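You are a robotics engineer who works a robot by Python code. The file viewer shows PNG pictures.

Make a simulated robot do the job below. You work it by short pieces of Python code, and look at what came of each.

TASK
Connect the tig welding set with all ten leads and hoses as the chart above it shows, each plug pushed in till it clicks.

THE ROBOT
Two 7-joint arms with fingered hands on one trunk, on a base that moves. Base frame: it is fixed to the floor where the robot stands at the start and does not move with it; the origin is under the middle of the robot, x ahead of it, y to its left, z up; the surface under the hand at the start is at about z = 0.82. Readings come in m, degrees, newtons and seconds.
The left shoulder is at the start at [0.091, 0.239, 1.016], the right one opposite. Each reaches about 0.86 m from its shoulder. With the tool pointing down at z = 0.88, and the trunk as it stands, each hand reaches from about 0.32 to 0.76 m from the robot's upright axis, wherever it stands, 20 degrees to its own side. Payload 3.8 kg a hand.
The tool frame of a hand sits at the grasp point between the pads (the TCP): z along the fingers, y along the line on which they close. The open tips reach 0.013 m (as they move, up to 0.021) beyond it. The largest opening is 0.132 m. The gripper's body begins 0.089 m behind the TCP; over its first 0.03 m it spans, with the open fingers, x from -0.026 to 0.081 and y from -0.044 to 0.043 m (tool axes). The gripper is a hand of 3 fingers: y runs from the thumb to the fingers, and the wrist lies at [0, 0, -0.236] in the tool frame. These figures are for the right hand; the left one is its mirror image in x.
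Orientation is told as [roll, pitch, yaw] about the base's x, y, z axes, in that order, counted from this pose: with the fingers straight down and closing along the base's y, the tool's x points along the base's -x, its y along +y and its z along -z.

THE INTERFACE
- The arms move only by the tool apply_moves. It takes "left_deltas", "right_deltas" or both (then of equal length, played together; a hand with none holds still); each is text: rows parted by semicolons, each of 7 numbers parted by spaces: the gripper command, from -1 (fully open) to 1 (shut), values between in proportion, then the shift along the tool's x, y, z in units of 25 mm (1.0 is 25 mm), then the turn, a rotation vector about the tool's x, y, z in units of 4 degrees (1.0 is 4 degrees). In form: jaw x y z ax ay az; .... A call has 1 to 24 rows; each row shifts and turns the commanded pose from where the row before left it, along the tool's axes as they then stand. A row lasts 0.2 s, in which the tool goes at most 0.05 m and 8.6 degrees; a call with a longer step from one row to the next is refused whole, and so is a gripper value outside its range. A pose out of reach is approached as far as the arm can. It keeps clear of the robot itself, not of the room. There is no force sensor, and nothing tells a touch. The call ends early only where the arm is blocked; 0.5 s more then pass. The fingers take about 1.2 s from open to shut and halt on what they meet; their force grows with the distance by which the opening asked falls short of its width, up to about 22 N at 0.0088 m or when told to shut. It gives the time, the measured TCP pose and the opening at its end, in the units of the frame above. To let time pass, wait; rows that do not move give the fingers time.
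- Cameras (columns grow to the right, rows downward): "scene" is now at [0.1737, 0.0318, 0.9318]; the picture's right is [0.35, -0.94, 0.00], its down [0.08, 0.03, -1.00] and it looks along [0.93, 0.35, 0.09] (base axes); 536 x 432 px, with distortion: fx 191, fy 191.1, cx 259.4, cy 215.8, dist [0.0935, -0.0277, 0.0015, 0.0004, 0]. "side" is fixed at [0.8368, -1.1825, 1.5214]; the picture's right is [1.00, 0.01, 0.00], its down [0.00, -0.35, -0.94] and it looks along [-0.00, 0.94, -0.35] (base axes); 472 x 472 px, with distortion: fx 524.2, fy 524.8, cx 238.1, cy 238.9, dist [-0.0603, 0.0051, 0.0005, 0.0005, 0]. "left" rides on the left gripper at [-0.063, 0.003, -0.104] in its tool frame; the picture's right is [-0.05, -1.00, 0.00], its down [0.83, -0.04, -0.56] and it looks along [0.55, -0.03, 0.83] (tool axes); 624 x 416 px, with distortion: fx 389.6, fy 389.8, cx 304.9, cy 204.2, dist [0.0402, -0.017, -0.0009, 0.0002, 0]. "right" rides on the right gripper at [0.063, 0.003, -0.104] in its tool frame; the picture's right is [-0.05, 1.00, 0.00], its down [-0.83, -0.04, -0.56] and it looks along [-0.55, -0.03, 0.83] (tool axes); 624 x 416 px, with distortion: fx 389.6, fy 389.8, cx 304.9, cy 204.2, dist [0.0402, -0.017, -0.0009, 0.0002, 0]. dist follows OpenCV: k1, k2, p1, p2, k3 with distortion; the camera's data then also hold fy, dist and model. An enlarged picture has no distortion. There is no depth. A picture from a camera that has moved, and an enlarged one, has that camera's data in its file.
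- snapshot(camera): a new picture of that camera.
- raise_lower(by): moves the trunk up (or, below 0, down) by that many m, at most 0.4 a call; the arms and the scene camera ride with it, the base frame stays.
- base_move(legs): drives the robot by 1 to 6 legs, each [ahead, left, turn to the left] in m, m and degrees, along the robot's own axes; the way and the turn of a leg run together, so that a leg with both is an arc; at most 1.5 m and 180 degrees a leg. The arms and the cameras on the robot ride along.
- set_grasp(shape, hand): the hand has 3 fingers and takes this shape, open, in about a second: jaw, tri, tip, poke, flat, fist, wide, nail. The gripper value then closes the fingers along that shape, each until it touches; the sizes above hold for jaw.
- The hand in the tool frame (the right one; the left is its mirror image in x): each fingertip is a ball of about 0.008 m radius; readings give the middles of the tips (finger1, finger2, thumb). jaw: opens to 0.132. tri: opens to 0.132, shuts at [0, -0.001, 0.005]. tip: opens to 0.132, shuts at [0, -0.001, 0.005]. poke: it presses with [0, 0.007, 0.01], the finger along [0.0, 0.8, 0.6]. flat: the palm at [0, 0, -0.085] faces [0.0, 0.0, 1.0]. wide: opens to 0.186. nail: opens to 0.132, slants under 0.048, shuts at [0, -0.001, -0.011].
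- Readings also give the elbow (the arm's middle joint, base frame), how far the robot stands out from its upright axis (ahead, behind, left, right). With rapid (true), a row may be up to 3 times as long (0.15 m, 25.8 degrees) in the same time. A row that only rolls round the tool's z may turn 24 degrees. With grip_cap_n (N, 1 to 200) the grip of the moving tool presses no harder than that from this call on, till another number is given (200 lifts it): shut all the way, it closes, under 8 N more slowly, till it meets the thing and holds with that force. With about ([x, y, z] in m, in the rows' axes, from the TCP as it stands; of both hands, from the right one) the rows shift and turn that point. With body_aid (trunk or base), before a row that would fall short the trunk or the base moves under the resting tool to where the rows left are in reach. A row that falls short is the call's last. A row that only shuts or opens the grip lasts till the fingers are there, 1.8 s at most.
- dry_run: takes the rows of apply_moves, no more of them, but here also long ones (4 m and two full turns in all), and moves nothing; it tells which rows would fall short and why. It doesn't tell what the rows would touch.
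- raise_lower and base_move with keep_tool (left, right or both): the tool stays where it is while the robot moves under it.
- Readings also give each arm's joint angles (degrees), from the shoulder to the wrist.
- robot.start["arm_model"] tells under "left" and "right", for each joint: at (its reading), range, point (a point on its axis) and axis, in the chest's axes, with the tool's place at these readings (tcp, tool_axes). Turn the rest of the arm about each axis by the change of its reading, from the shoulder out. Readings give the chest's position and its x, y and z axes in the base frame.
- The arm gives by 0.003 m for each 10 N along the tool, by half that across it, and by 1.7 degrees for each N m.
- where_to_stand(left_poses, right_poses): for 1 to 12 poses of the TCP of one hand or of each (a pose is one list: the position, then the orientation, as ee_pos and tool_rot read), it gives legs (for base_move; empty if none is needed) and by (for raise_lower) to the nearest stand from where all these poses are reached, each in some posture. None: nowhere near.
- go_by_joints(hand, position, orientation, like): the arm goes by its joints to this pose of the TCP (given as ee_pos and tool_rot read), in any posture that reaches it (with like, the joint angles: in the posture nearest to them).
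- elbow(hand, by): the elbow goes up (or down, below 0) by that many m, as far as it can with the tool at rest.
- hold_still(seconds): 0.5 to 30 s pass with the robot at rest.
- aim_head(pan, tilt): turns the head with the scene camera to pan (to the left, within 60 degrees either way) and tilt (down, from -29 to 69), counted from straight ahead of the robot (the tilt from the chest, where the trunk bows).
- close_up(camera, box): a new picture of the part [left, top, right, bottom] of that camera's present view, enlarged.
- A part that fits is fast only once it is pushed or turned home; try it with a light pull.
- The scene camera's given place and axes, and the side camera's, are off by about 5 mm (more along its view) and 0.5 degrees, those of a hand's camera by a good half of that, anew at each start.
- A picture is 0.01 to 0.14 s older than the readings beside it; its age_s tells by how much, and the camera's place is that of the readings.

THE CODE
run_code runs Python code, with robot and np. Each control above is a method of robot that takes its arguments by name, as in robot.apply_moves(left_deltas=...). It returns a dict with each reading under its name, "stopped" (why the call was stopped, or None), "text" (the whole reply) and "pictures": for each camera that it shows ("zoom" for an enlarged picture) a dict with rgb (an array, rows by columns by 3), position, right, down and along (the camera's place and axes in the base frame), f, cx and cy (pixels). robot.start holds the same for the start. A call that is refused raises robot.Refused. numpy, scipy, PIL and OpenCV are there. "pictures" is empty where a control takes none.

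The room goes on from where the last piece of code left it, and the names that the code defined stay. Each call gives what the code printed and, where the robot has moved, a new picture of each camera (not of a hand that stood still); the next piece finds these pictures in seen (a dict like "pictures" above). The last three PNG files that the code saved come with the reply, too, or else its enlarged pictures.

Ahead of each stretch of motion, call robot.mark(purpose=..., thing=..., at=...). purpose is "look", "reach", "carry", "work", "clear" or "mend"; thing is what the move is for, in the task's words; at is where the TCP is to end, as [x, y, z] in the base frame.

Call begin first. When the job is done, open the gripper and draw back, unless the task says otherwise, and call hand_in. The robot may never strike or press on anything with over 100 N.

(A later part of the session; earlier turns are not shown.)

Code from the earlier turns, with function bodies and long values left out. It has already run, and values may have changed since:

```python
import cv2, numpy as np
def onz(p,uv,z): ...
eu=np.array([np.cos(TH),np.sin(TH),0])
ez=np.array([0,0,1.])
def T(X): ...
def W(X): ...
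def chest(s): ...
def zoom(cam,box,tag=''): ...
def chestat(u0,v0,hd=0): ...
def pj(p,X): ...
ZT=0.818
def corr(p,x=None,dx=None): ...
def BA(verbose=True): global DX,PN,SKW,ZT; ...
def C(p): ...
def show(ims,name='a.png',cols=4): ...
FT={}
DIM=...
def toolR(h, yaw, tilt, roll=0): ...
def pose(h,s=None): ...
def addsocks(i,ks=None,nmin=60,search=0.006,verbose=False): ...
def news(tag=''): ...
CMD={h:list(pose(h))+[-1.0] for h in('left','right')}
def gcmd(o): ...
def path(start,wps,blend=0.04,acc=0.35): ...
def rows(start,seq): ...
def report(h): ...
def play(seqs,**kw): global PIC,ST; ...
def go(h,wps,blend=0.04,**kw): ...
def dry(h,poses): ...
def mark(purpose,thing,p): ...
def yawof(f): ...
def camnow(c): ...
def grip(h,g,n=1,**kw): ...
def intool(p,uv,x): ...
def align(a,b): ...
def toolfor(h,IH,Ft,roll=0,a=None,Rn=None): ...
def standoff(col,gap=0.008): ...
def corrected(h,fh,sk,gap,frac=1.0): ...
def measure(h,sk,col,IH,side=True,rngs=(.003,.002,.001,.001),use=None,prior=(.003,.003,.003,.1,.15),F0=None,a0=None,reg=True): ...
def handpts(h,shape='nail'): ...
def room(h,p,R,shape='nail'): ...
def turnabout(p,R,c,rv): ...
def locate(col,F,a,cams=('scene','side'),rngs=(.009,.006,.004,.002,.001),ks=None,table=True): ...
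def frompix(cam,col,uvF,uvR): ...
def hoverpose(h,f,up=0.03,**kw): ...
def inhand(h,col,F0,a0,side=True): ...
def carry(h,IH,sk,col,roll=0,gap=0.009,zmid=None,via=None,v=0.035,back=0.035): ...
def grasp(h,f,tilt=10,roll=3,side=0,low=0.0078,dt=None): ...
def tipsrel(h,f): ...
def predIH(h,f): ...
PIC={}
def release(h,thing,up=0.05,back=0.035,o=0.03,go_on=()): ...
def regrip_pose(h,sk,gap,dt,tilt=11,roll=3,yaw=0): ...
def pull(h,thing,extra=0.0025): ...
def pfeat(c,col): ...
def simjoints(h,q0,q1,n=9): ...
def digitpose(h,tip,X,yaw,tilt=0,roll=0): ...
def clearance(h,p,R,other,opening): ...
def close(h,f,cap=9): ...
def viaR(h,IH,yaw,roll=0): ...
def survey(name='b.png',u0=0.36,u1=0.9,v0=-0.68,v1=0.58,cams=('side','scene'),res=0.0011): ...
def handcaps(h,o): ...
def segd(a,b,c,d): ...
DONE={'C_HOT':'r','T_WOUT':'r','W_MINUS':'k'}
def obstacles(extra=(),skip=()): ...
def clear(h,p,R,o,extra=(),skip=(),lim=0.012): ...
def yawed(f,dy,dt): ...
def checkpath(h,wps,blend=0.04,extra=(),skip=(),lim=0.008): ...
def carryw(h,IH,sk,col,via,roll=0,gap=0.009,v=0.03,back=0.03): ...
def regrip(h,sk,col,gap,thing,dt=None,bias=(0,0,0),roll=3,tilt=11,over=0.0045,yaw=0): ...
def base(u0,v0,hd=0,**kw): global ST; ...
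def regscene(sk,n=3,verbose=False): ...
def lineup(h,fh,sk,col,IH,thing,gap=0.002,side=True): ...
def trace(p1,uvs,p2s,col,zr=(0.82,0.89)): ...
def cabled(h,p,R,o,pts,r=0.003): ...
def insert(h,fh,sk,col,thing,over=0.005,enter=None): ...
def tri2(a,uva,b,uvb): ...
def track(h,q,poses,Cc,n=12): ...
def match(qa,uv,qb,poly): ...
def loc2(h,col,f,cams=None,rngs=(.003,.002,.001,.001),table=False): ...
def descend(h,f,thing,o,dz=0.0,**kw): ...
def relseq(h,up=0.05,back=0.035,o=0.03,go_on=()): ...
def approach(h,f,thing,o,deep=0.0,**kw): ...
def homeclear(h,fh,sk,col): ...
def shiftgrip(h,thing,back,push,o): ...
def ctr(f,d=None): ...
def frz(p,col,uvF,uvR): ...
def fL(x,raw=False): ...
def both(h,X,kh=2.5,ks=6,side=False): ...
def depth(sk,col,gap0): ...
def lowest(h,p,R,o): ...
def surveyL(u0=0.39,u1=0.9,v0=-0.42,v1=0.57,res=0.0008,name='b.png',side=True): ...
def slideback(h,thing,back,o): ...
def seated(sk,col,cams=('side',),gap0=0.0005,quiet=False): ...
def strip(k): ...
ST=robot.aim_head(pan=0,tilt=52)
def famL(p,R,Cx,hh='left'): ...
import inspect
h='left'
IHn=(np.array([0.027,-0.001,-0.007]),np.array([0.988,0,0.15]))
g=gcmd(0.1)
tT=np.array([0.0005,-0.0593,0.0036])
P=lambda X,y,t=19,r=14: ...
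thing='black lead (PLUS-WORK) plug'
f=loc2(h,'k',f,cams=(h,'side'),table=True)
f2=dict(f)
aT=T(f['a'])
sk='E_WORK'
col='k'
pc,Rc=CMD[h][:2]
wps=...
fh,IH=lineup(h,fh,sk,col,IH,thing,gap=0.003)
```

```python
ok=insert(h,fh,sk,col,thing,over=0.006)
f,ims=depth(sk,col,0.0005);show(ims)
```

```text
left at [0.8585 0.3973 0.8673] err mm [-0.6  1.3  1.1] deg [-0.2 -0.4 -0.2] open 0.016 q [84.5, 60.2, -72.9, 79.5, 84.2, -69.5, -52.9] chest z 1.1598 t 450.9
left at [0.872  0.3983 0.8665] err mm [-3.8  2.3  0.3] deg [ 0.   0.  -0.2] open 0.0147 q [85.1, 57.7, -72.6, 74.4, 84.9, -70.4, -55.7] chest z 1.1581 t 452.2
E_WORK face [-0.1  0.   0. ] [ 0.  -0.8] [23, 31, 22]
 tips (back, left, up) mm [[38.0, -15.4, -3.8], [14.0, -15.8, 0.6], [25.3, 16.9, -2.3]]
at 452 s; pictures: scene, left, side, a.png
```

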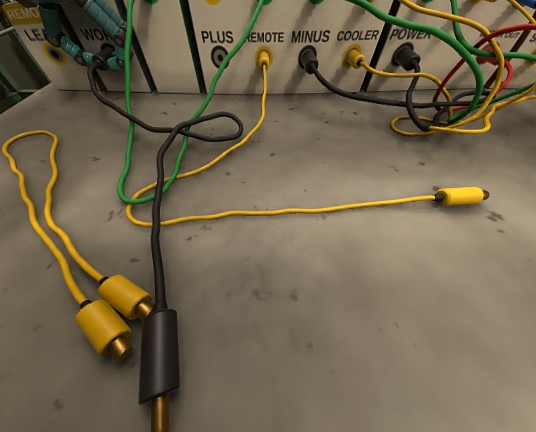

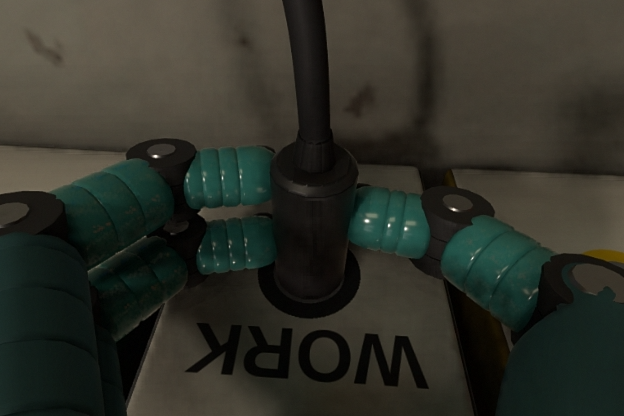

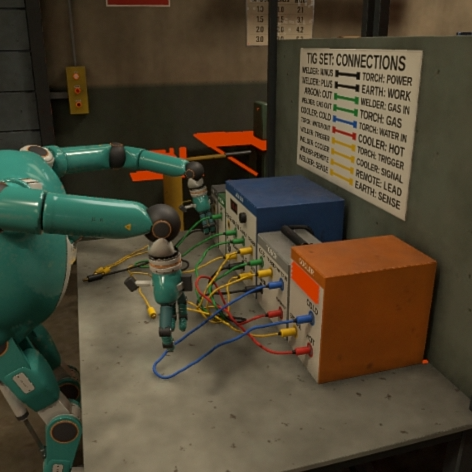

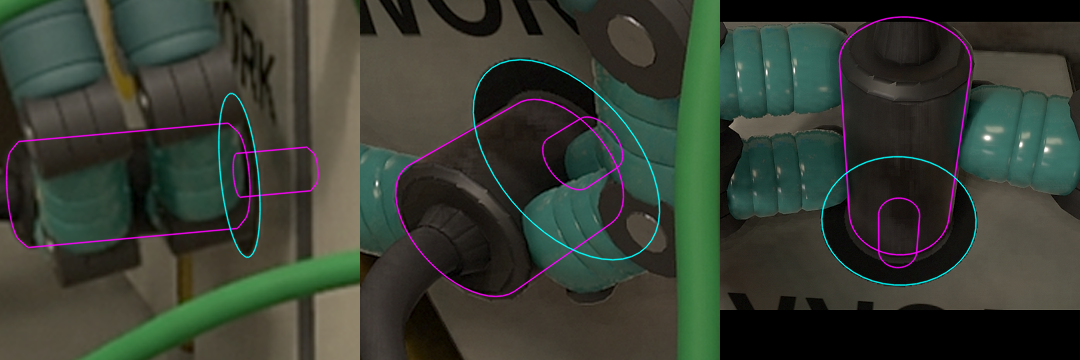

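```python
pull(h,thing)
f,ims=depth(sk,col,0.0005);show(ims)
regscene('W_PLUS');sc=C(camnow('scene'))
F0,a0=frz(sc,'k',(158,392),(162,315))
fa,ia=locate('k',F0,a0,cams=('scene','side'));show(ims+ia,cols=5)
```

```text
left at [0.8704 0.3981 0.867 ] err mm [1.9 2.1 0.8] deg [ 0.1 -0.3 -0. ] open 0.0143 q [84.9, 58.3, -72.5, 75.7, 84.5, -70.1, -54.8] chest z 1.1592 t 453.0
E_WORK face [-0.2  0.   0. ] [ 0.2 -0.8] [26, 35, 30]
 tips (back, left, up) mm [[39.6, -15.5, -3.4], [15.2, -15.0, 0.4], [26.8, 16.9, -1.8]]
k face [0.4285 0.1915 0.8311] yaw -161.5 pitch -0.4 [114, 107]
at 453 s; pictures: scene, side, a.png
```

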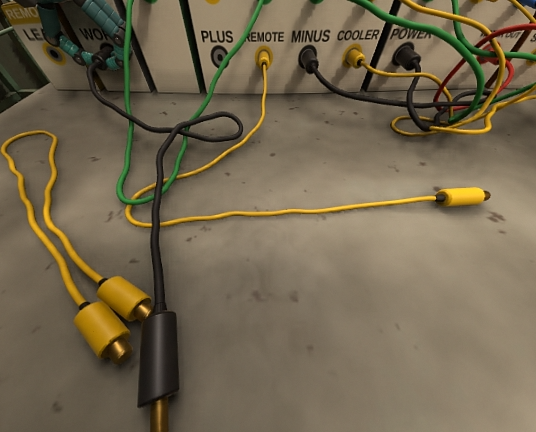

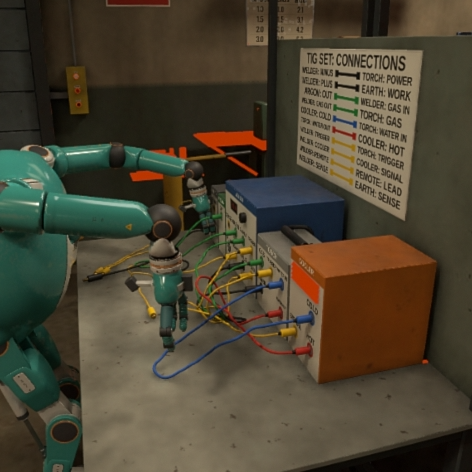

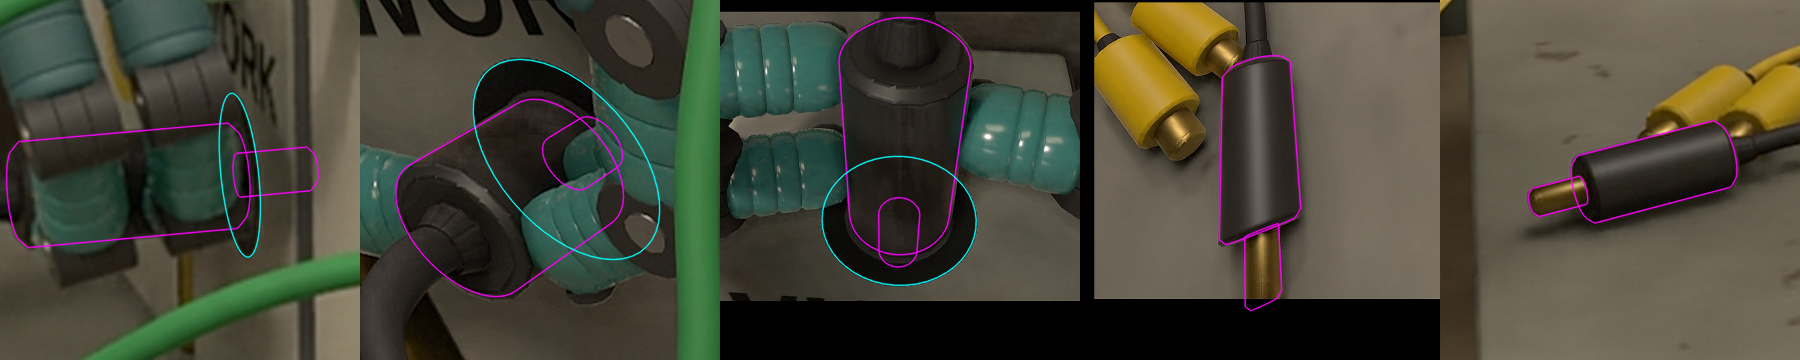

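```python
DONE[sk]=col;FT['K1a']=fa
for u0 in (0.254,0.215,0.2,0.19):
    Cx=chestat(u0,0.136)
    print(u0,[famL(*digitpose(h,tT,[0.429,0.2155,ZT+0.011],y,t,8),Cx) for y,t in((-170,12),(-170,20),(-160,20),(-170,28))],famL(*toolfor(h,IHn,SKW['W_PLUS'],3),Cx))
pe=W([0.72,0.385,0.985]);seq=relseq(h,up=0.055,back=0.04,o=0.032,go_on=[(pe,toolR(h,-35,12,5),gcmd(0.06),0.04)])
print(min(clear(h,p_,R_,0.032,skip=('E_WORK',),lim=0.05).get('A_OUT',(99,))[0] for p_,R_,g_ in seq))
mark('clear',thing,pe);play({h:seq})
mark('reach',thing,pe-eu*0.054);base(0.20,0.136)
f,ims,ps=seated('E_WORK','k',cams=('side','scene'));show(ims+[strip('E_WORK')])
```

```text
0.254 [None, (1, 143, -153), None, (7, 137, -161)] (48, 65, -38)
0.215 [(2, 142, -151), (8, 136, -161), (5, 139, -152), (5, 130, -167)] (45, 47, -49)
0.2 [(5, 139, -154), (8, 134, -164), (8, 136, -155), (2, 128, -170)] (35, 37, -55)
0.19 [(6, 138, -157), (7, 132, -165), (10, 134, -156), (1, 126, -171)] (26, 28, -60)
31.1
left at [0.7191 0.3865 0.985 ] err mm [-0.9  1.5  0. ] deg [ 0.3 -0.3 -0.1] open 0.0585 q [86.1, 82.6, -63.2, 112.4, 99.4, -76.9, -74.3] chest z 1.1594 t 455.6
base None [0.1979 0.1351 0.    ] 17.3
E_WORK face [0.2 0.  0.3] [-0.6  0. ] [64, 39]
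at 457 s; pictures: scene, right, left, side
```

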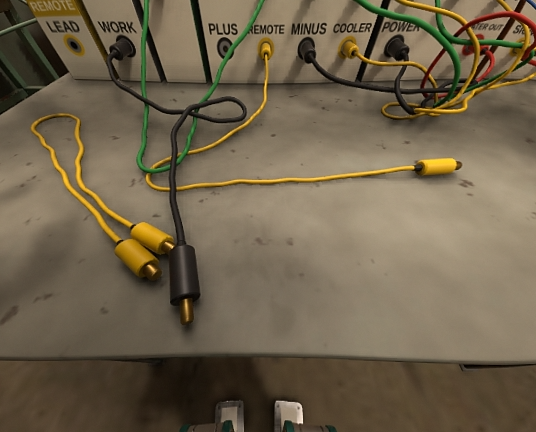

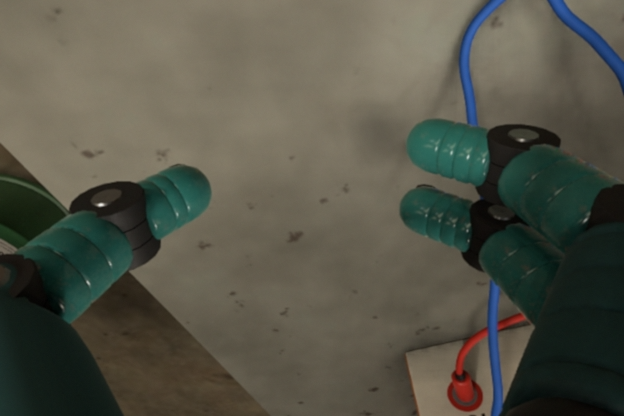

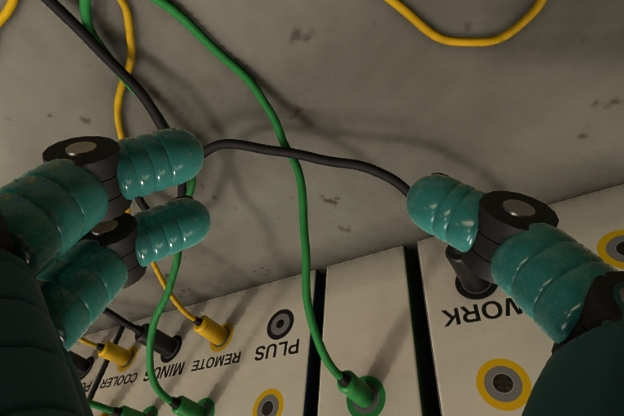

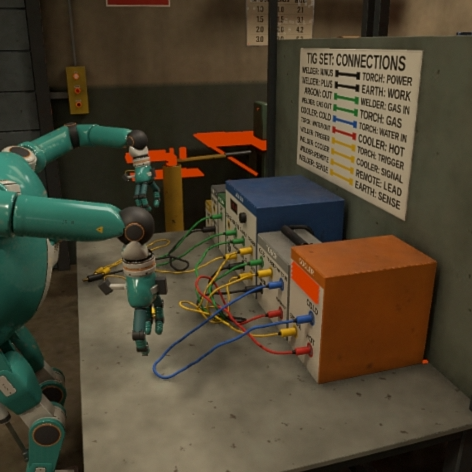

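```python
im0=ims+[strip('E_WORK')]
regscene('W_PLUS')
out=[]
for k,c in(('K1a','k'),('YAa','y'),('YAb','y')):
    FT[k],i_=locate(c,FT[k]['F'],FT[k]['a'],cams=('scene','side') if k=='K1a' else ('scene',),rngs=(.004,.003,.002,.001,.001));out+=i_
show(out);show(im0,'b.png')
fa=FT['K1a'];lf=np.cross(ez,fa['a'])
X0=T(fa['F']-fa['a']*0.008-lf*0.0225);X0[2]=ZT+0.011;print(X0)
for k in('YAa','YAb'): print(k,T(FT[k]['F']+FT[k]['a']*0.0104))
pD,RD=digitpose(h,tT,X0,-160,20,8)
wps=[(W([0.56,0.31,0.97]),toolR(h,-100,17,6),gcmd(0.085),0.045),(pD+ez*0.075+eu*0.02,toolR(h,-155,20,8),g,0.04),(pD+ez*0.026,RD,g,0.02)]
pS,RS=digitpose(h,tT,[0.462,0.125,ZT+0.011],-140,18,10)
dry(h,[(w[0],w[1]) for w in wps]+[(pD,RD),(pS,RS)])
for t in track(h,ST['left_joint angles'],[tuple(CMD[h][:2])]+[(w[0],w[1]) for w in wps]+[(pD,RD),(pS,RS)],chest(ST)): print(t)
for p_,R_ in((pD,RD),(pS,RS)): print([T(p_+R_@np.array(t)) for t in ([-0.012,0.057,0.0055],[0.012,0.057,0.0055],[0,0,-0.236])])
```

```text
k face [0.4284 0.1915 0.831 ] yaw -161.6 pitch -0.4 [85, 107]
y face [0.477  0.2226 0.8289] yaw -119.4 pitch 0.7 [59]
y face [0.4547 0.2297 0.8289] yaw -126.8 pitch 0.0 [65]
[0.4289 0.2154 0.8305]
YAa [0.4719 0.2135 0.829 ]
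YAb [0.4485 0.2213 0.8289]
every row is in reach
left fingertips at the last pose, as now bent (base frame): [[0.331, 0.318, 0.851], [0.32, 0.299, 0.858], [0.39, 0.267, 0.842]]
(array([  83.,   77.,  -60.,  123.,  110.,  -80., -125.]), np.float64(0.1), array([0.44, 0.63, 1.19]))
(array([  78.,   59.,  -62.,  136.,  104.,  -91., -151.]), np.float64(0.0), array([0.5 , 0.58, 1.12]))
(array([  77.,   57.,  -72.,  137.,   96.,  -86., -154.]), np.float64(0.0), array([0.5 , 0.57, 1.11]))
(array([  79.,   57.,  -80.,  136.,   92.,  -81., -155.]), np.float64(0.0), array([0.5 , 0.56, 1.11]))
(array([  88.,   42.,  -84.,  126.,   93.,  -73., -129.]), np.float64(0.1), array([0.55, 0.48, 1.12]))
[array([0.3996, 0.3282, 0.8407]), array([0.3788, 0.3194, 0.8488]), array([0.4969, 0.2693, 1.0616])]
[array([0.3964, 0.2208, 0.8451]), array([0.3797, 0.2051, 0.8524]), array([0.507 , 0.1873, 1.0651])]
at 457 s; pictures: scene, side, a.png
```

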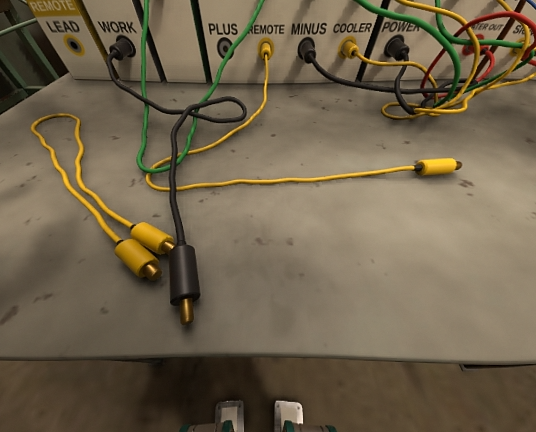

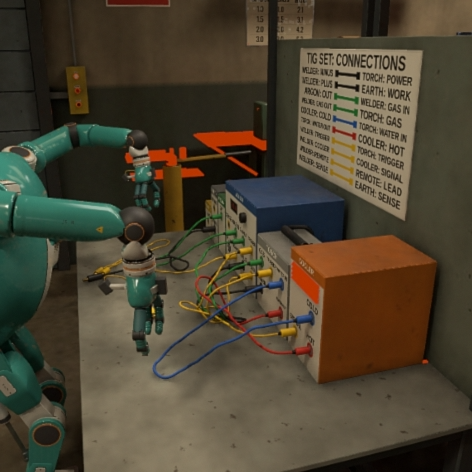

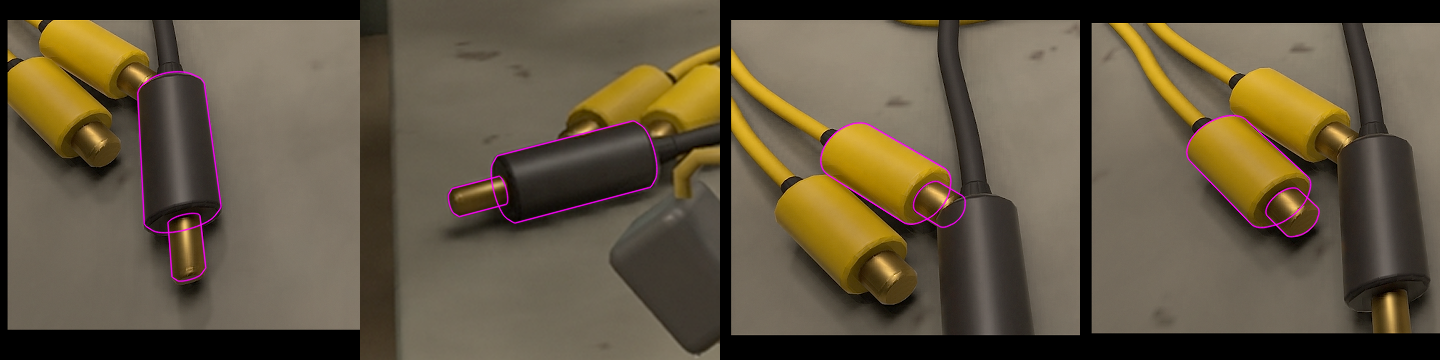

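```python
mark('reach',thing,pD)
wps=[(W([0.56,0.31,0.97]),toolR(h,-100,17,6),gcmd(0.085),0.045),(pD+ez*0.075+eu*0.02,toolR(h,-155,20,8),g,0.04),(pD+ez*0.026,RD,g,0.02)]
go(h,wps)
pp,RR=pose(h);print(ST['left_fingertips'],[T(pp+RR@t) for t in ST['left_fingertips']])
sc=C(camnow('scene'));print(pj(sc,pp+RR@np.array(ST['left_fingertips'][2])))
```

```text
left at [0.4091 0.2711 0.8692] err mm [-1.4  0.4  1.2] deg [-0.   0.1 -0.2] open 0.0991 q [76.6, 57.1, -71.3, 137.5, 95.9, -86.9, -153.6] chest z 1.1582 t 461.6
[[-0.0121, 0.0571, 0.0061], [0.0118, 0.0581, 0.0061], [0.0, -0.0593, 0.0041]] [array([0.3983, 0.3288, 0.8673]), array([0.3772, 0.321 , 0.8756]), array([0.4274, 0.2159, 0.8571])]
[136.2155 289.6028]
at 462 s; pictures: scene, left, side
```

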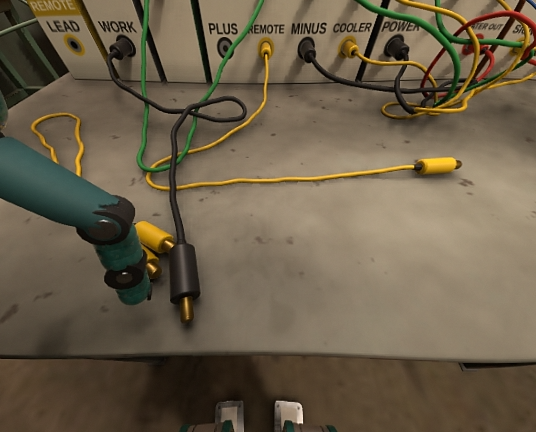

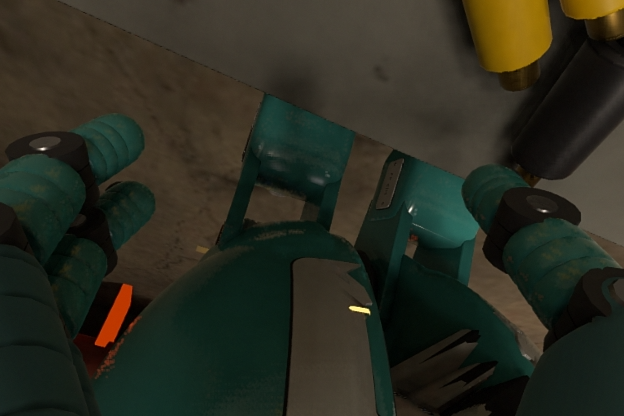

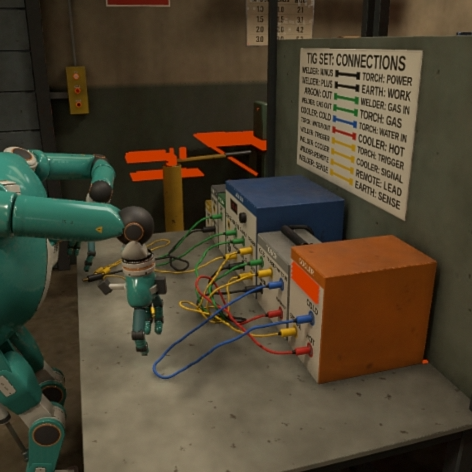

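```python
e=pose(h)[0]-CMD[h][0];tT=np.array([0,-0.0593,0.0041])
P=lambda X,y,t=20,r=8:(lambda a:(a[0]-e*0.6,a[1]))(digitpose(h,tT,X,y,t,r))
a1=P([0.4295,0.2155,ZT+0.011],-160)
a2=P([0.440,0.189,ZT+0.011],-156,19,9);a3=P([0.455,0.160,ZT+0.011],-149,18,10);a4=P([0.473,0.135,ZT+0.011],-142,17,10)
a5=P([0.467,0.141,ZT+0.042],-140,14,7)
go(h,[(*a1,g,0.008)])
mark('work',thing,a4[0])
go(h,[(*a2,g,0.010),(*a3,g,0.012),(*a4,g,0.012),(*a5,g,0.015)],blend=0.004)
```

```text
left at [0.4105 0.2699 0.8433] err mm [-1.3 -0.5  1.5] deg [-0.1  0.1 -0.1] open 0.0991 q [73.8, 55.9, -73.7, 135.3, 91.4, -85.8, -155.2] chest z 1.1582 t 462.7
left at [0.4299 0.1883 0.874 ] err mm [-1.2  2.2  2.1] deg [-0.4  0.  -0.3] open 0.1007 q [80.6, 43.4, -70.7, 132.4, 89.3, -86.3, -125.4] chest z 1.1582 t 465.3
at 465 s; pictures: scene, left, side
```

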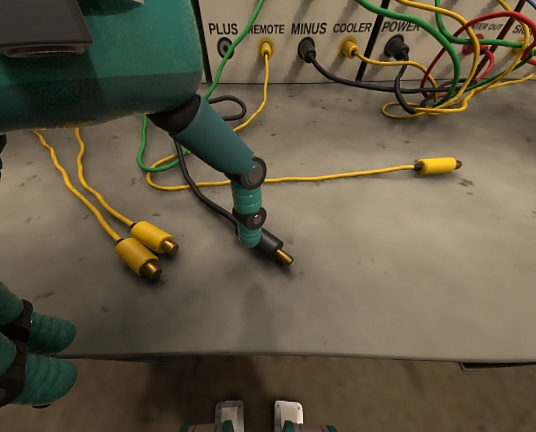

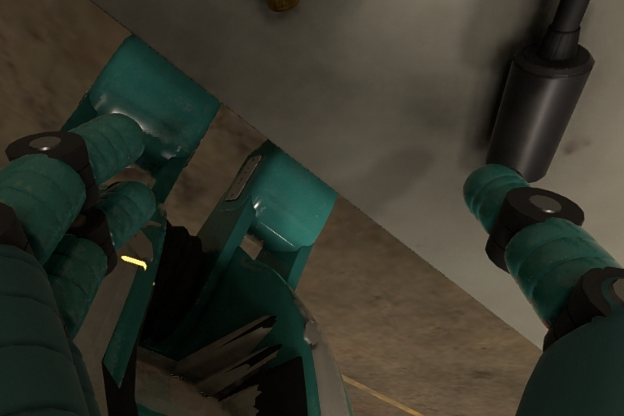

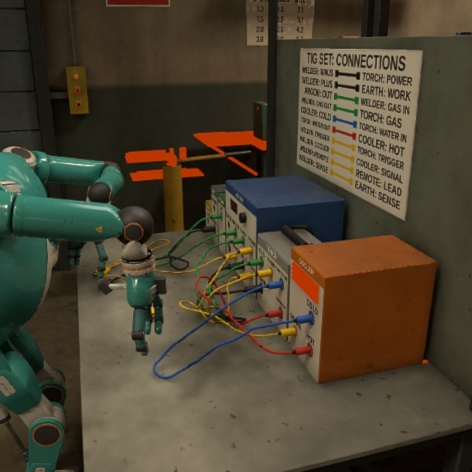

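```python
sc=C(camnow('scene'));z=ZT+0.0106
tp=onz(sc,(291,261),z);Rr=onz(C(camnow('left')),(553,60),z);a0=(tp-Rr)/np.linalg.norm(tp-Rr);F0=tp-a0*0.0156;print(T(tp),T(Rr))
f,ims=locate('k',F0,a0,cams=('scene',h,'side'),rngs=(.004,.003,.002,.001,.001));show(ims)
p,R=grasp(h,f,tilt=9,roll=3,dt=0.0275);o=0.031
print(clear(h,p,R,o,extra=[('YAa',FT['YAa']),('YAb',FT['YAb'])],lim=0.04),lowest(h,p,R,o),famL(p,R,chest(ST)))
```

```text
[0.4595 0.106  0.8301] [0.4944 0.1474 0.8301]
k face [0.4683 0.1181 0.8308] yaw -131.0 pitch -0.9 [60, 28, 40]
{'YAa': (33.9, 'f_mid'), 'YAa_pin': (26.5, 'f_mid'), 'YAb': (37.5, 'f_mid'), 'YAb_pin': (33.6, 'f_mid')} (1.4, 'f_dist') (24, 120, -117)
at 465 s; pictures: a.png
```

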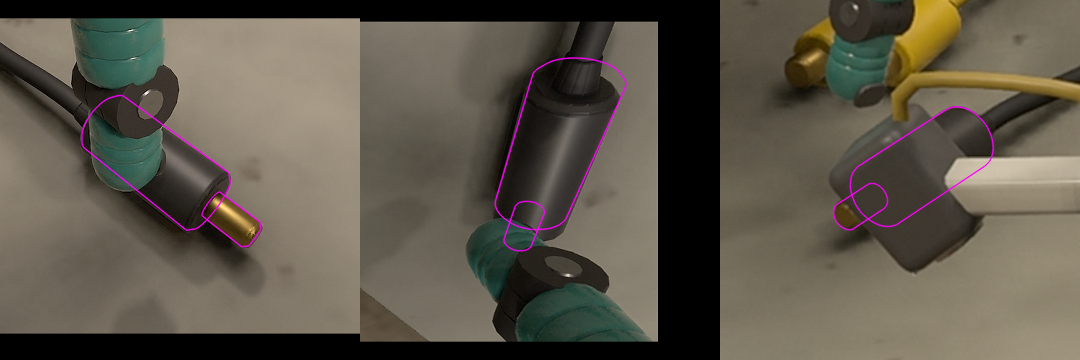

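```python
def flat(f):
    f2=dict(f);aT=T(f['a']);aT[2]=0;f2['a']=W(aT/np.linalg.norm(aT));f2['F']=f['F'].copy();f2['F'][2]=ZT+f['d']['r'];return f2
f=flat(f);p,R=grasp(h,f,tilt=9,roll=3,dt=0.0275)
mark('reach',thing,p)
go(h,[(0.5*(CMD[h][0]+p+ez*0.045)+ez*0.008,toolR(h,-135,11,5),gcmd(0.05),0.016),(p+ez*0.036,R,gcmd(o),0.013)])
PIC.clear()
f=loc2(h,'k',f,cams=(h,'scene'),table=True);tipsrel(h,f);print(ST['left_opening'])
```

```text
left at [0.4826 0.1376 0.8538] err mm [-1.9 -0.4 -0.2] deg [ 0.1 -0.  -0.3] open 0.0336 q [83.3, 35.7, -72.9, 122.0, 81.6, -85.9, -119.2] chest z 1.1582 t 467.0
k face [0.4676 0.1178 0.8308] yaw -130.0 pitch -1.0 [98, 69]
 tips (back, left, up) mm [[39.6, -24.0, 32.1], [16.1, -24.7, 36.8], [26.7, 27.1, 30.6]]
0.0336
at 467 s; pictures: scene, left, side, a.png
```

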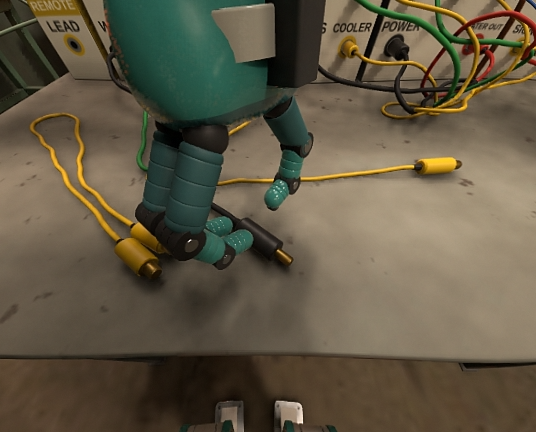

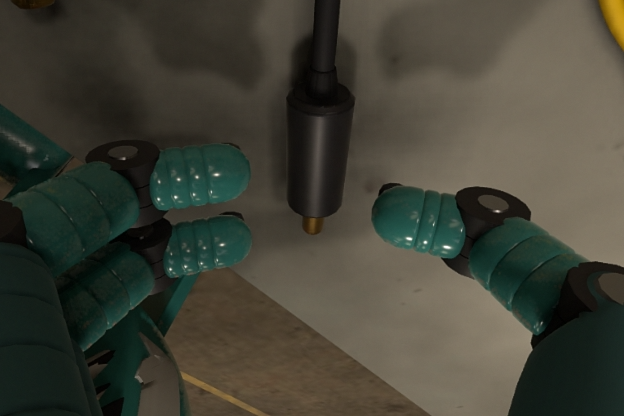

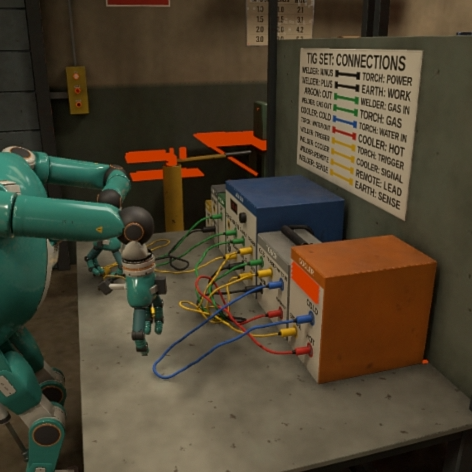

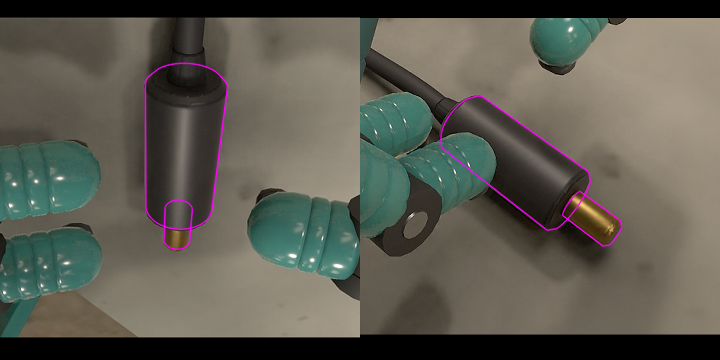

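```python
f2=flat(f)
p,R=descend(h,f2,thing,0.031,dz=0.0,tilt=9,roll=3,dt=0.0275)
grip(h,1.0,n=3,grip_cap_n=12)
fh,IH=inhand(h,'k',f2['F'],f2['a'],False)
zs=corr(zoom('side',[145,205,255,290]));zc=C(zoom('scene',[90,0,330,195]))
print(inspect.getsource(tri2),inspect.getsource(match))
show([zs['rgb'],zc['rgb']],'b.png');print(zs['rgb'].shape,zc['rgb'].shape)
```

```text
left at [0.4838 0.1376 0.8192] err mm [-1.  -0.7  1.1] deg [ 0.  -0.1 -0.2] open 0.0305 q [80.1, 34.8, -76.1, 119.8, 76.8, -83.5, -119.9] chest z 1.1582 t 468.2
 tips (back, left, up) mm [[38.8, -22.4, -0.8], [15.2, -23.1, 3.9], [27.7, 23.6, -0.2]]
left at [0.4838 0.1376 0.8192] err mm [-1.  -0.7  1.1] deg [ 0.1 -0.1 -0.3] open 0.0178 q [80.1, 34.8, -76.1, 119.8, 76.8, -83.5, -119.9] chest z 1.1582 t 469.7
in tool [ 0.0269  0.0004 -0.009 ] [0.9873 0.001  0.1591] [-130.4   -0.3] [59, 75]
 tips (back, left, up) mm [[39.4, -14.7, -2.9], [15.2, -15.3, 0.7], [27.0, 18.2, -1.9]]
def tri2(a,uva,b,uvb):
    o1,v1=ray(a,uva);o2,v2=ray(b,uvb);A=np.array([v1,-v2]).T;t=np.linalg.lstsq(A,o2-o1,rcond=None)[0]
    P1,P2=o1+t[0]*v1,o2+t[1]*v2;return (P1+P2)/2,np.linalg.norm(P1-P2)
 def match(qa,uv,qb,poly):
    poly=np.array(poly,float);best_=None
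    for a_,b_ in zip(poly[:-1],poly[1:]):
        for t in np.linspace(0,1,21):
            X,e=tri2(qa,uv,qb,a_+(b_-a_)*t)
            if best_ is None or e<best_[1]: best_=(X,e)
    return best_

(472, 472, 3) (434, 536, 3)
at 470 s; pictures: scene, left, side, a.png, b.png
```

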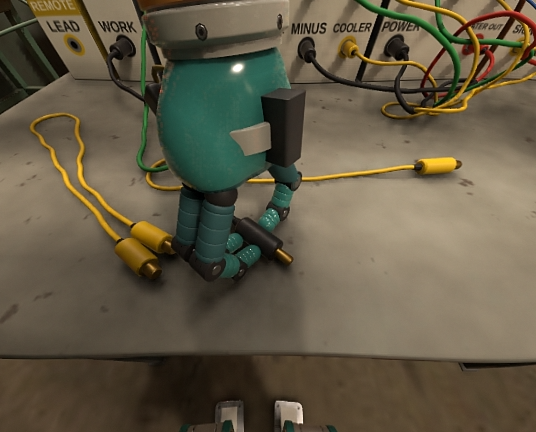

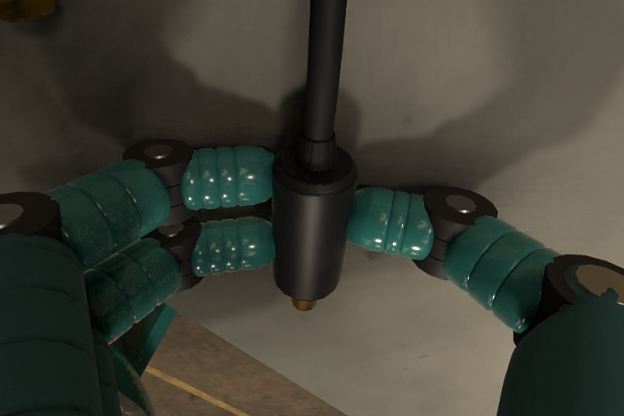

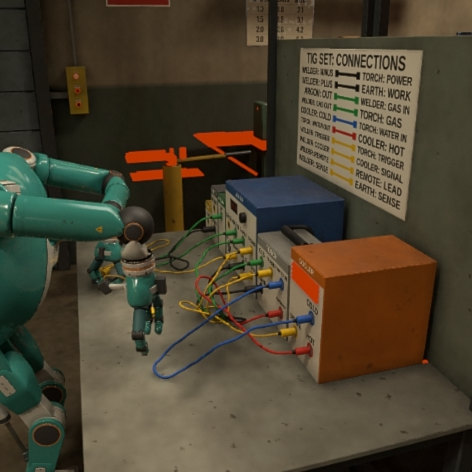

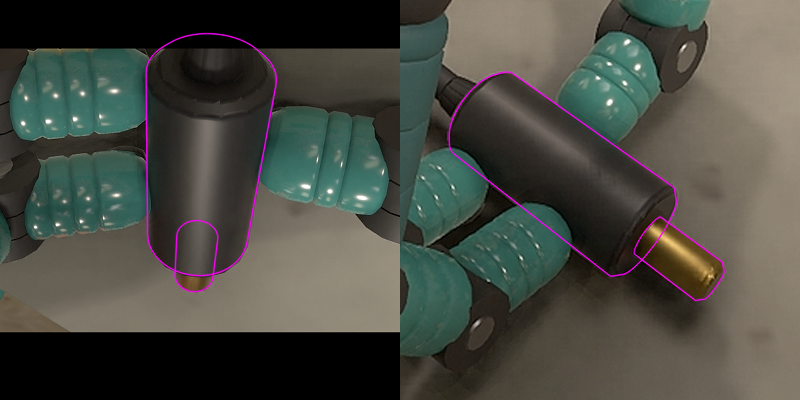

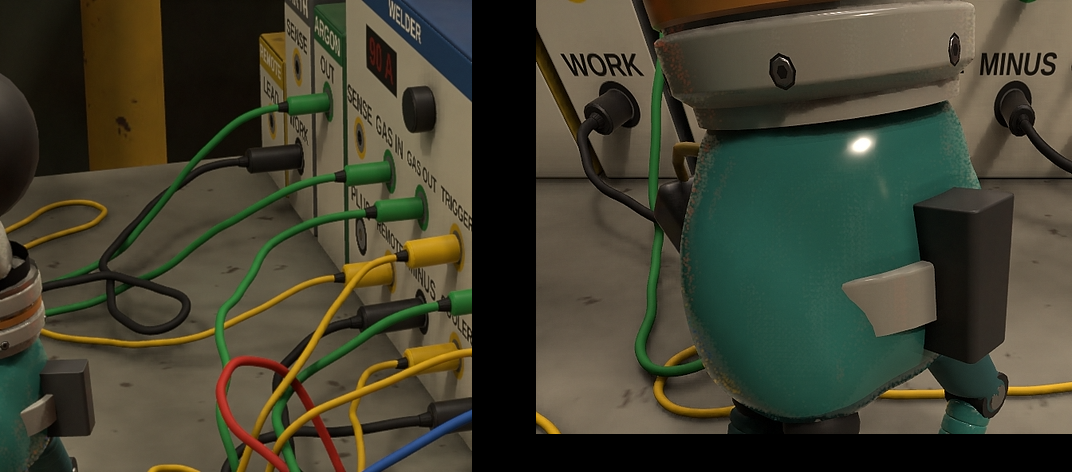

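```python
sc=C(camnow('scene'))
poly=[(345,176),(305,182),(270,203),(225,227),(185,255),(150,277),(100,298),(50,310)]
G=[]
for uv in [(263,0),(258,15),(245,32),(230,50),(218,75),(205,98),(192,125),(185,150)]:
    X,e_=match(sc,uv,zs,poly);G.append(T(X));print(uv,T(X).round(3),round(e_*1000,1))
G=[np.array([0.861,0.126,0.9598])]+G
sk='W_PLUS';pc,Rc=CMD[h][:2]
IH=(np.array([0.0269,-0.001,-0.0085]),np.array([0.984,-0.015,0.18]))
wps=[(pc+ez*0.002,Rc,1.0,0.002),(pc+ez*0.03,Rc,1.0,0.012)]+carryw(h,IH,sk,col,via=[([0.53,0.12,0.91],-95,3),([0.64,0.165,0.96],-35,3),([0.765,0.228,0.935],-5,3)],roll=3,v=0.028,back=0.025)
checkpath(h,wps)
for p_,R_,g_ in path(CMD[h],wps,0.04)[-18:]: print(T(p_).round(3),cabled(h,p_,R_,0.018,G))
for t in track(h,ST['left_joint angles'],[tuple(CMD[h][:2])]+[(w[0],w[1]) for w in wps]+[(wps[-1][0]+eu*0.031,wps[-1][1])],chest(ST)): print(t)
```

```text
(263, 0) [0.821 0.131 0.95 ] 0.1
(258, 15) [0.803 0.138 0.937] 0.0
(245, 32) [0.79  0.158 0.922] 0.3
(230, 50) [0.778 0.182 0.904] 0.3
(218, 75) [0.755 0.202 0.88 ] 0.4
(205, 98) [0.731 0.224 0.856] 0.4
(192, 125) [0.688 0.242 0.835] 0.1
(185, 150) [0.653 0.253 0.82 ] 11.8
path clearance {}
[0.55  0.129 0.919] (159.8, 't_mid')
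[0.564 0.134 0.926] (151.5, 't_mid')
[0.579 0.14  0.932] (143.0, 't_mid')
[0.593 0.146 0.939] (136.0, 't_mid')
[0.608 0.152 0.945] (128.8, 't_mid')
[0.622 0.158 0.951] (122.4, 't_mid')
[0.636 0.164 0.954] (116.4, 't_mid')
[0.657 0.174 0.955] (105.4, 't_mid')
[0.682 0.186 0.952] (91.9, 't_mid')
[0.706 0.198 0.947] (76.6, 'f_dist')
[0.73  0.21  0.942] (55.7, 'f_dist')
[0.754 0.219 0.934] (38.0, 'f_mid')
[0.775 0.221 0.92 ] (18.6, 'f_mid')
[0.794 0.215 0.9  ] (-2.6, 'f_mid')
[0.81  0.208 0.879] (-8.5, 'f_mid')
[0.824 0.204 0.868] (-1.9, 'f_prox')
[0.835 0.204 0.866] (8.0, 'f_prox')
[0.846 0.204 0.866] (17.3, 'f_prox')
(array([  94.,   36.,  -90.,  120.,   83.,  -69., -117.]), np.float64(0.0), array([0.56, 0.44, 1.14]))
(array([  97.,   38.,  -88.,  122.,   87.,  -70., -117.]), np.float64(0.0), array([0.57, 0.44, 1.16]))
(array([102.,  42., -82., 119.,  92., -70., -88.]), np.float64(0.0), array([0.56, 0.46, 1.19]))
(array([108.,  50., -82., 111.,  93., -72., -42.]), np.float64(0.0), array([0.55, 0.49, 1.23]))
(array([103.,  48., -83.,  87.,  90., -73., -34.]), np.float64(0.0), array([0.55, 0.49, 1.21]))
(array([ 96.,  34., -80.,  64.,  84., -72., -39.]), np.float64(0.0), array([0.57, 0.42, 1.15]))
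(array([ 96.,  29., -78.,  54.,  84., -73., -45.]), np.float64(0.0), array([0.57, 0.4 , 1.14]))
(array([ 97.,  21., -73.,  35.,  83., -74., -57.]), np.float64(0.0), array([0.57, 0.35, 1.13]))
at 470 s; pictures: none, as the robot has not moved
```

```python
w=carryw(h,IH,sk,col,via=[([0.53,0.12,0.91],-95,3),([0.65,0.165,0.96],-35,3)],roll=3,v=0.028)
p1,R1=w[-1][:2]
wps=[(pc+ez*0.002,Rc,1.0,0.002),(pc+ez*0.03,Rc,1.0,0.012)]+w[:2]+[(p1+W([-0.04,0.018,0.078]),R1,1.0,0.028),(p1+W([-0.008,0.005,0.022]),R1,1.0,0.018),(p1,R1,1.0,0.01)]
checkpath(h,wps)
print([cabled(h,p_,R_,0.018,G)[0] for p_,R_,g_ in path(CMD[h],wps,0.04)[-14:]])
mark('carry',thing,p1);go(h,wps,blend=0.04)
fh,IH,pcs=measure(h,sk,col,IH);tipsrel(h,fh)
```

```text
path clearance {}
[110.9, 101.7, 88.9, 74.2, 53.8, 41.0, 34.9, 27.1, 19.4, 15.7, 13.2, 12.4, 14.7, 17.3]
left at [0.8442 0.2019 0.8676] err mm [-1.8 -1.6  1.2] deg [-0.  -0.  -0.1] open 0.0164 q [90.2, 27.0, -64.1, 53.3, 72.6, -79.2, -47.1] chest z 1.1601 t 476.5
 left shift [-0.2 -0.1 -0.4] n104 r[16.61 11.71]; scene shift [-0.1  0.3 -0.2] n75 r[16.65 11.75]; side shift [-0.2  0.1  0.2] n123 r[15.85 12.02];
tip-socket [-9.8 -0.7 -1.3] face [-25.4  -0.7  -0.9] yaw,pitch [ 0.2 -1.5] [62, 26, 48] sd [0.2 0.1 0.1] [0.3 0.3]
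in tool [ 0.0274 -0.0021 -0.0063] [ 0.9786 -0.0223  0.2045] was [ 0.0269 -0.001  -0.0085] [ 0.984 -0.015  0.18 ]
 tips (back, left, up) mm [[40.0, -16.4, -2.6], [16.7, -16.8, 2.7], [27.6, 16.4, -1.3]]
at 476 s; pictures: scene, left, side, a.png
```

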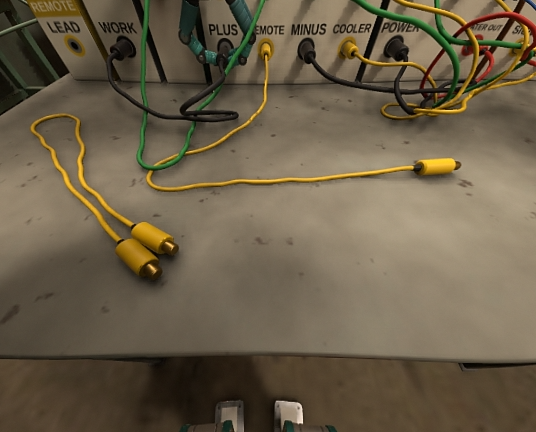

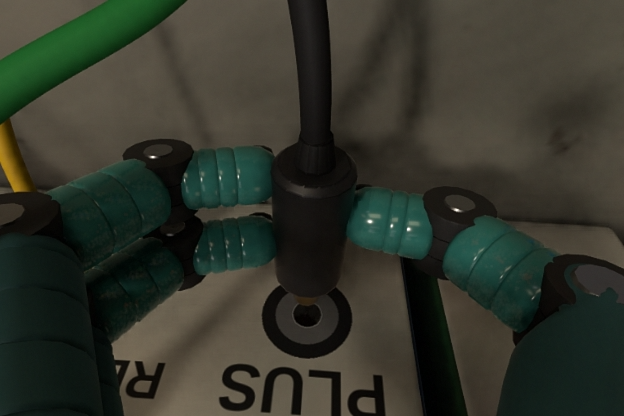

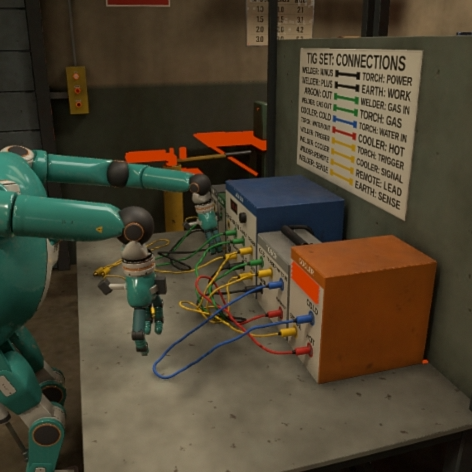

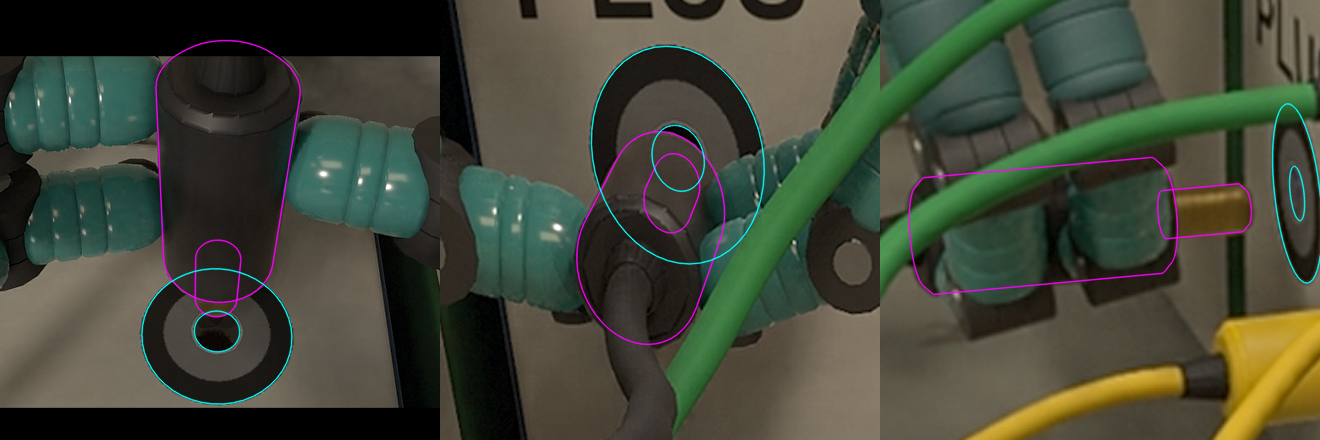

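```python
homeclear(h,fh,sk,col)
p2,R2=corrected(h,fh,sk,0.0025);dry(h,[(p2,R2),(p2+eu*0.026,R2)])
fh,IH=lineup(h,fh,sk,col,IH,thing,gap=0.003)
```

```text
{'panel': (6.0, 'f_dist')}
every row is in reach
left fingertips at the last pose, as now bent (base frame): [[0.771, 0.434, 0.877], [0.793, 0.44, 0.882], [0.773, 0.469, 0.878]]
left at [0.851  0.2027 0.8683] err mm [-2.1 -1.6  1.7] deg [-0.1  0.2 -0.2] open 0.0164 q [90.2, 26.9, -64.1, 52.7, 71.7, -77.9, -47.6] chest z 1.1601 t 477.3
 left shift [-0.1 -0.4 -0.1] n98 r[16.65 11.74]; scene shift [-0.1  0.4 -0.1] n68 r[16.65 11.72]; side shift [-0.1  0.1  0.2] n102 r[15.87 12.03];
tip-socket [-3.  -0.3  0.1] face [-18.6  -0.2  -0. ] yaw,pitch [-0.2  0.7] [60, 33, 48] sd [0.2 0.1 0.1] [0.3 0.3]
in tool [ 0.0276 -0.0018 -0.0058] [ 0.9816 -0.0185  0.19  ] was [ 0.0274 -0.0021 -0.0063] [ 0.9786 -0.0223  0.2045]
 tips (back, left, up) mm [[40.3, -16.3, -1.6], [16.9, -16.6, 3.4], [27.9, 16.6, -0.5]]
at 477 s; pictures: scene, left, side, a.png
```

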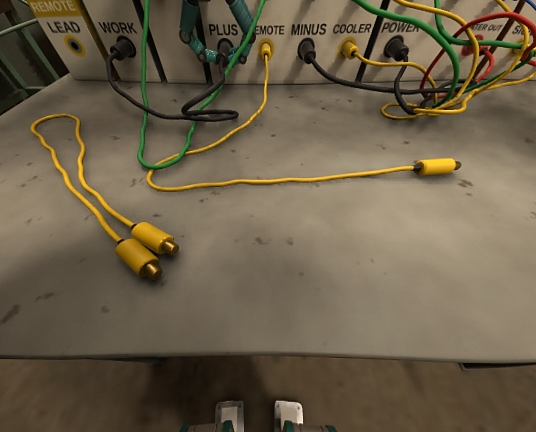

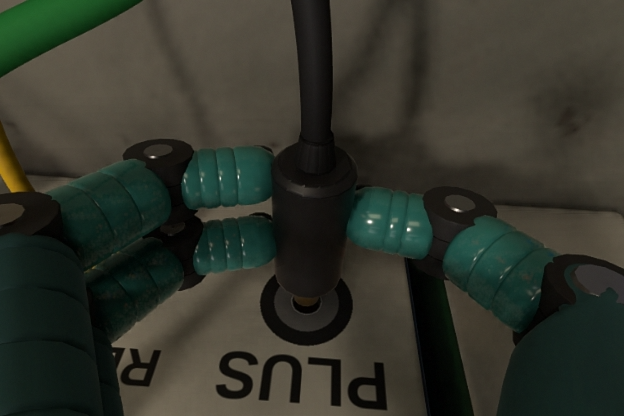

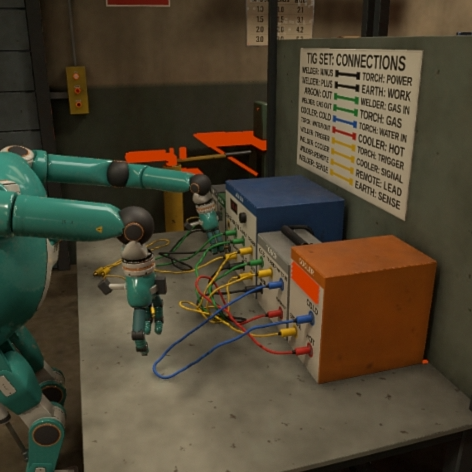

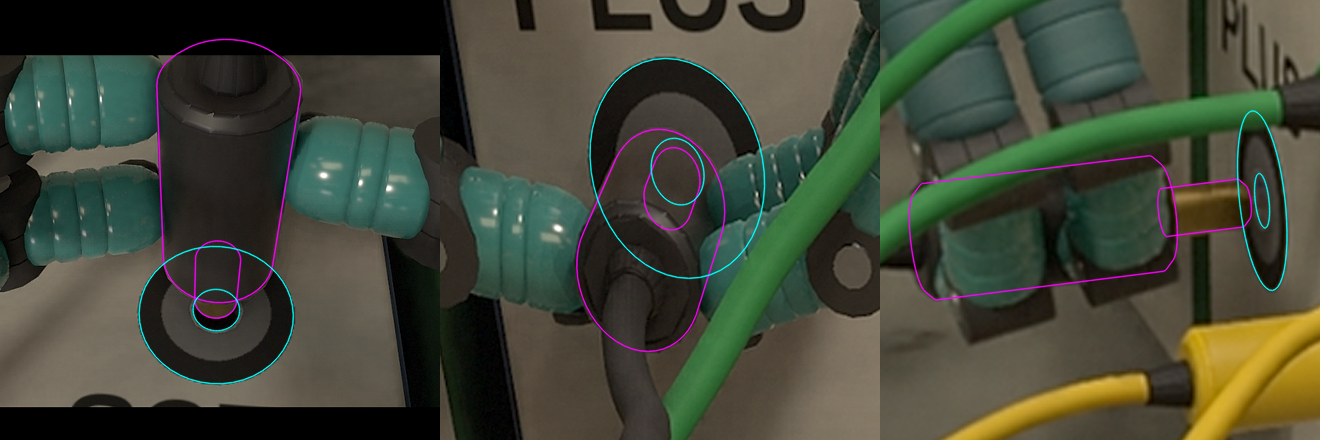

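```python
def insert(h,fh,sk,col,thing,over=0.005,enter=None):
    p2,R2=corrected(h,fh,sk,0.0025);Lp=DIM[col]['Lp'];home=p2+eu*(0.0025+Lp);enter=enter or min(0.005,Lp-0.007)
    mark('work',thing,home);e0=T(pose(h)[0]-CMD[h][0])[0]
    go(h,[(p2,R2,1.0,0.004),(p2+eu*(0.0025+enter),R2,1.0,0.003)],blend=0.0005)
    e=T(pose(h)[0]-CMD[h][0])[0]
    if e-e0<-0.0026: print('pin did not enter freely',e,e0);return False
    go(h,[(home+eu*over,R2,1.0,0.0035)],grip_cap_n=200);return True
ok=insert(h,fh,sk,col,thing,over=0.006)
f,ims=depth(sk,col,0.0005);show(ims)
```

```text
left at [0.8578 0.2028 0.8674] err mm [-3.1 -1.6  0.4] deg [-0.1 -0.  -0.2] open 0.0164 q [91.2, 24.9, -63.7, 47.6, 72.4, -77.8, -50.5] chest z 1.1594 t 478.5
left at [0.8711 0.2014 0.8688] err mm [-6.5 -3.1  1.8] deg [-0.1  0.2 -0.1] open 0.0159 q [92.9, 21.1, -63.1, 38.3, 73.1, -76.8, -55.7] chest z 1.1605 t 479.9
W_PLUS face [-0.1  0.  -0. ] [ 0.4 -0.2] [27, 24, 32]
 tips (back, left, up) mm [[39.0, -17.1, -0.6], [14.5, -17.1, 2.8], [26.1, 15.3, -0.4]]
at 480 s; pictures: scene, left, side, a.png
```

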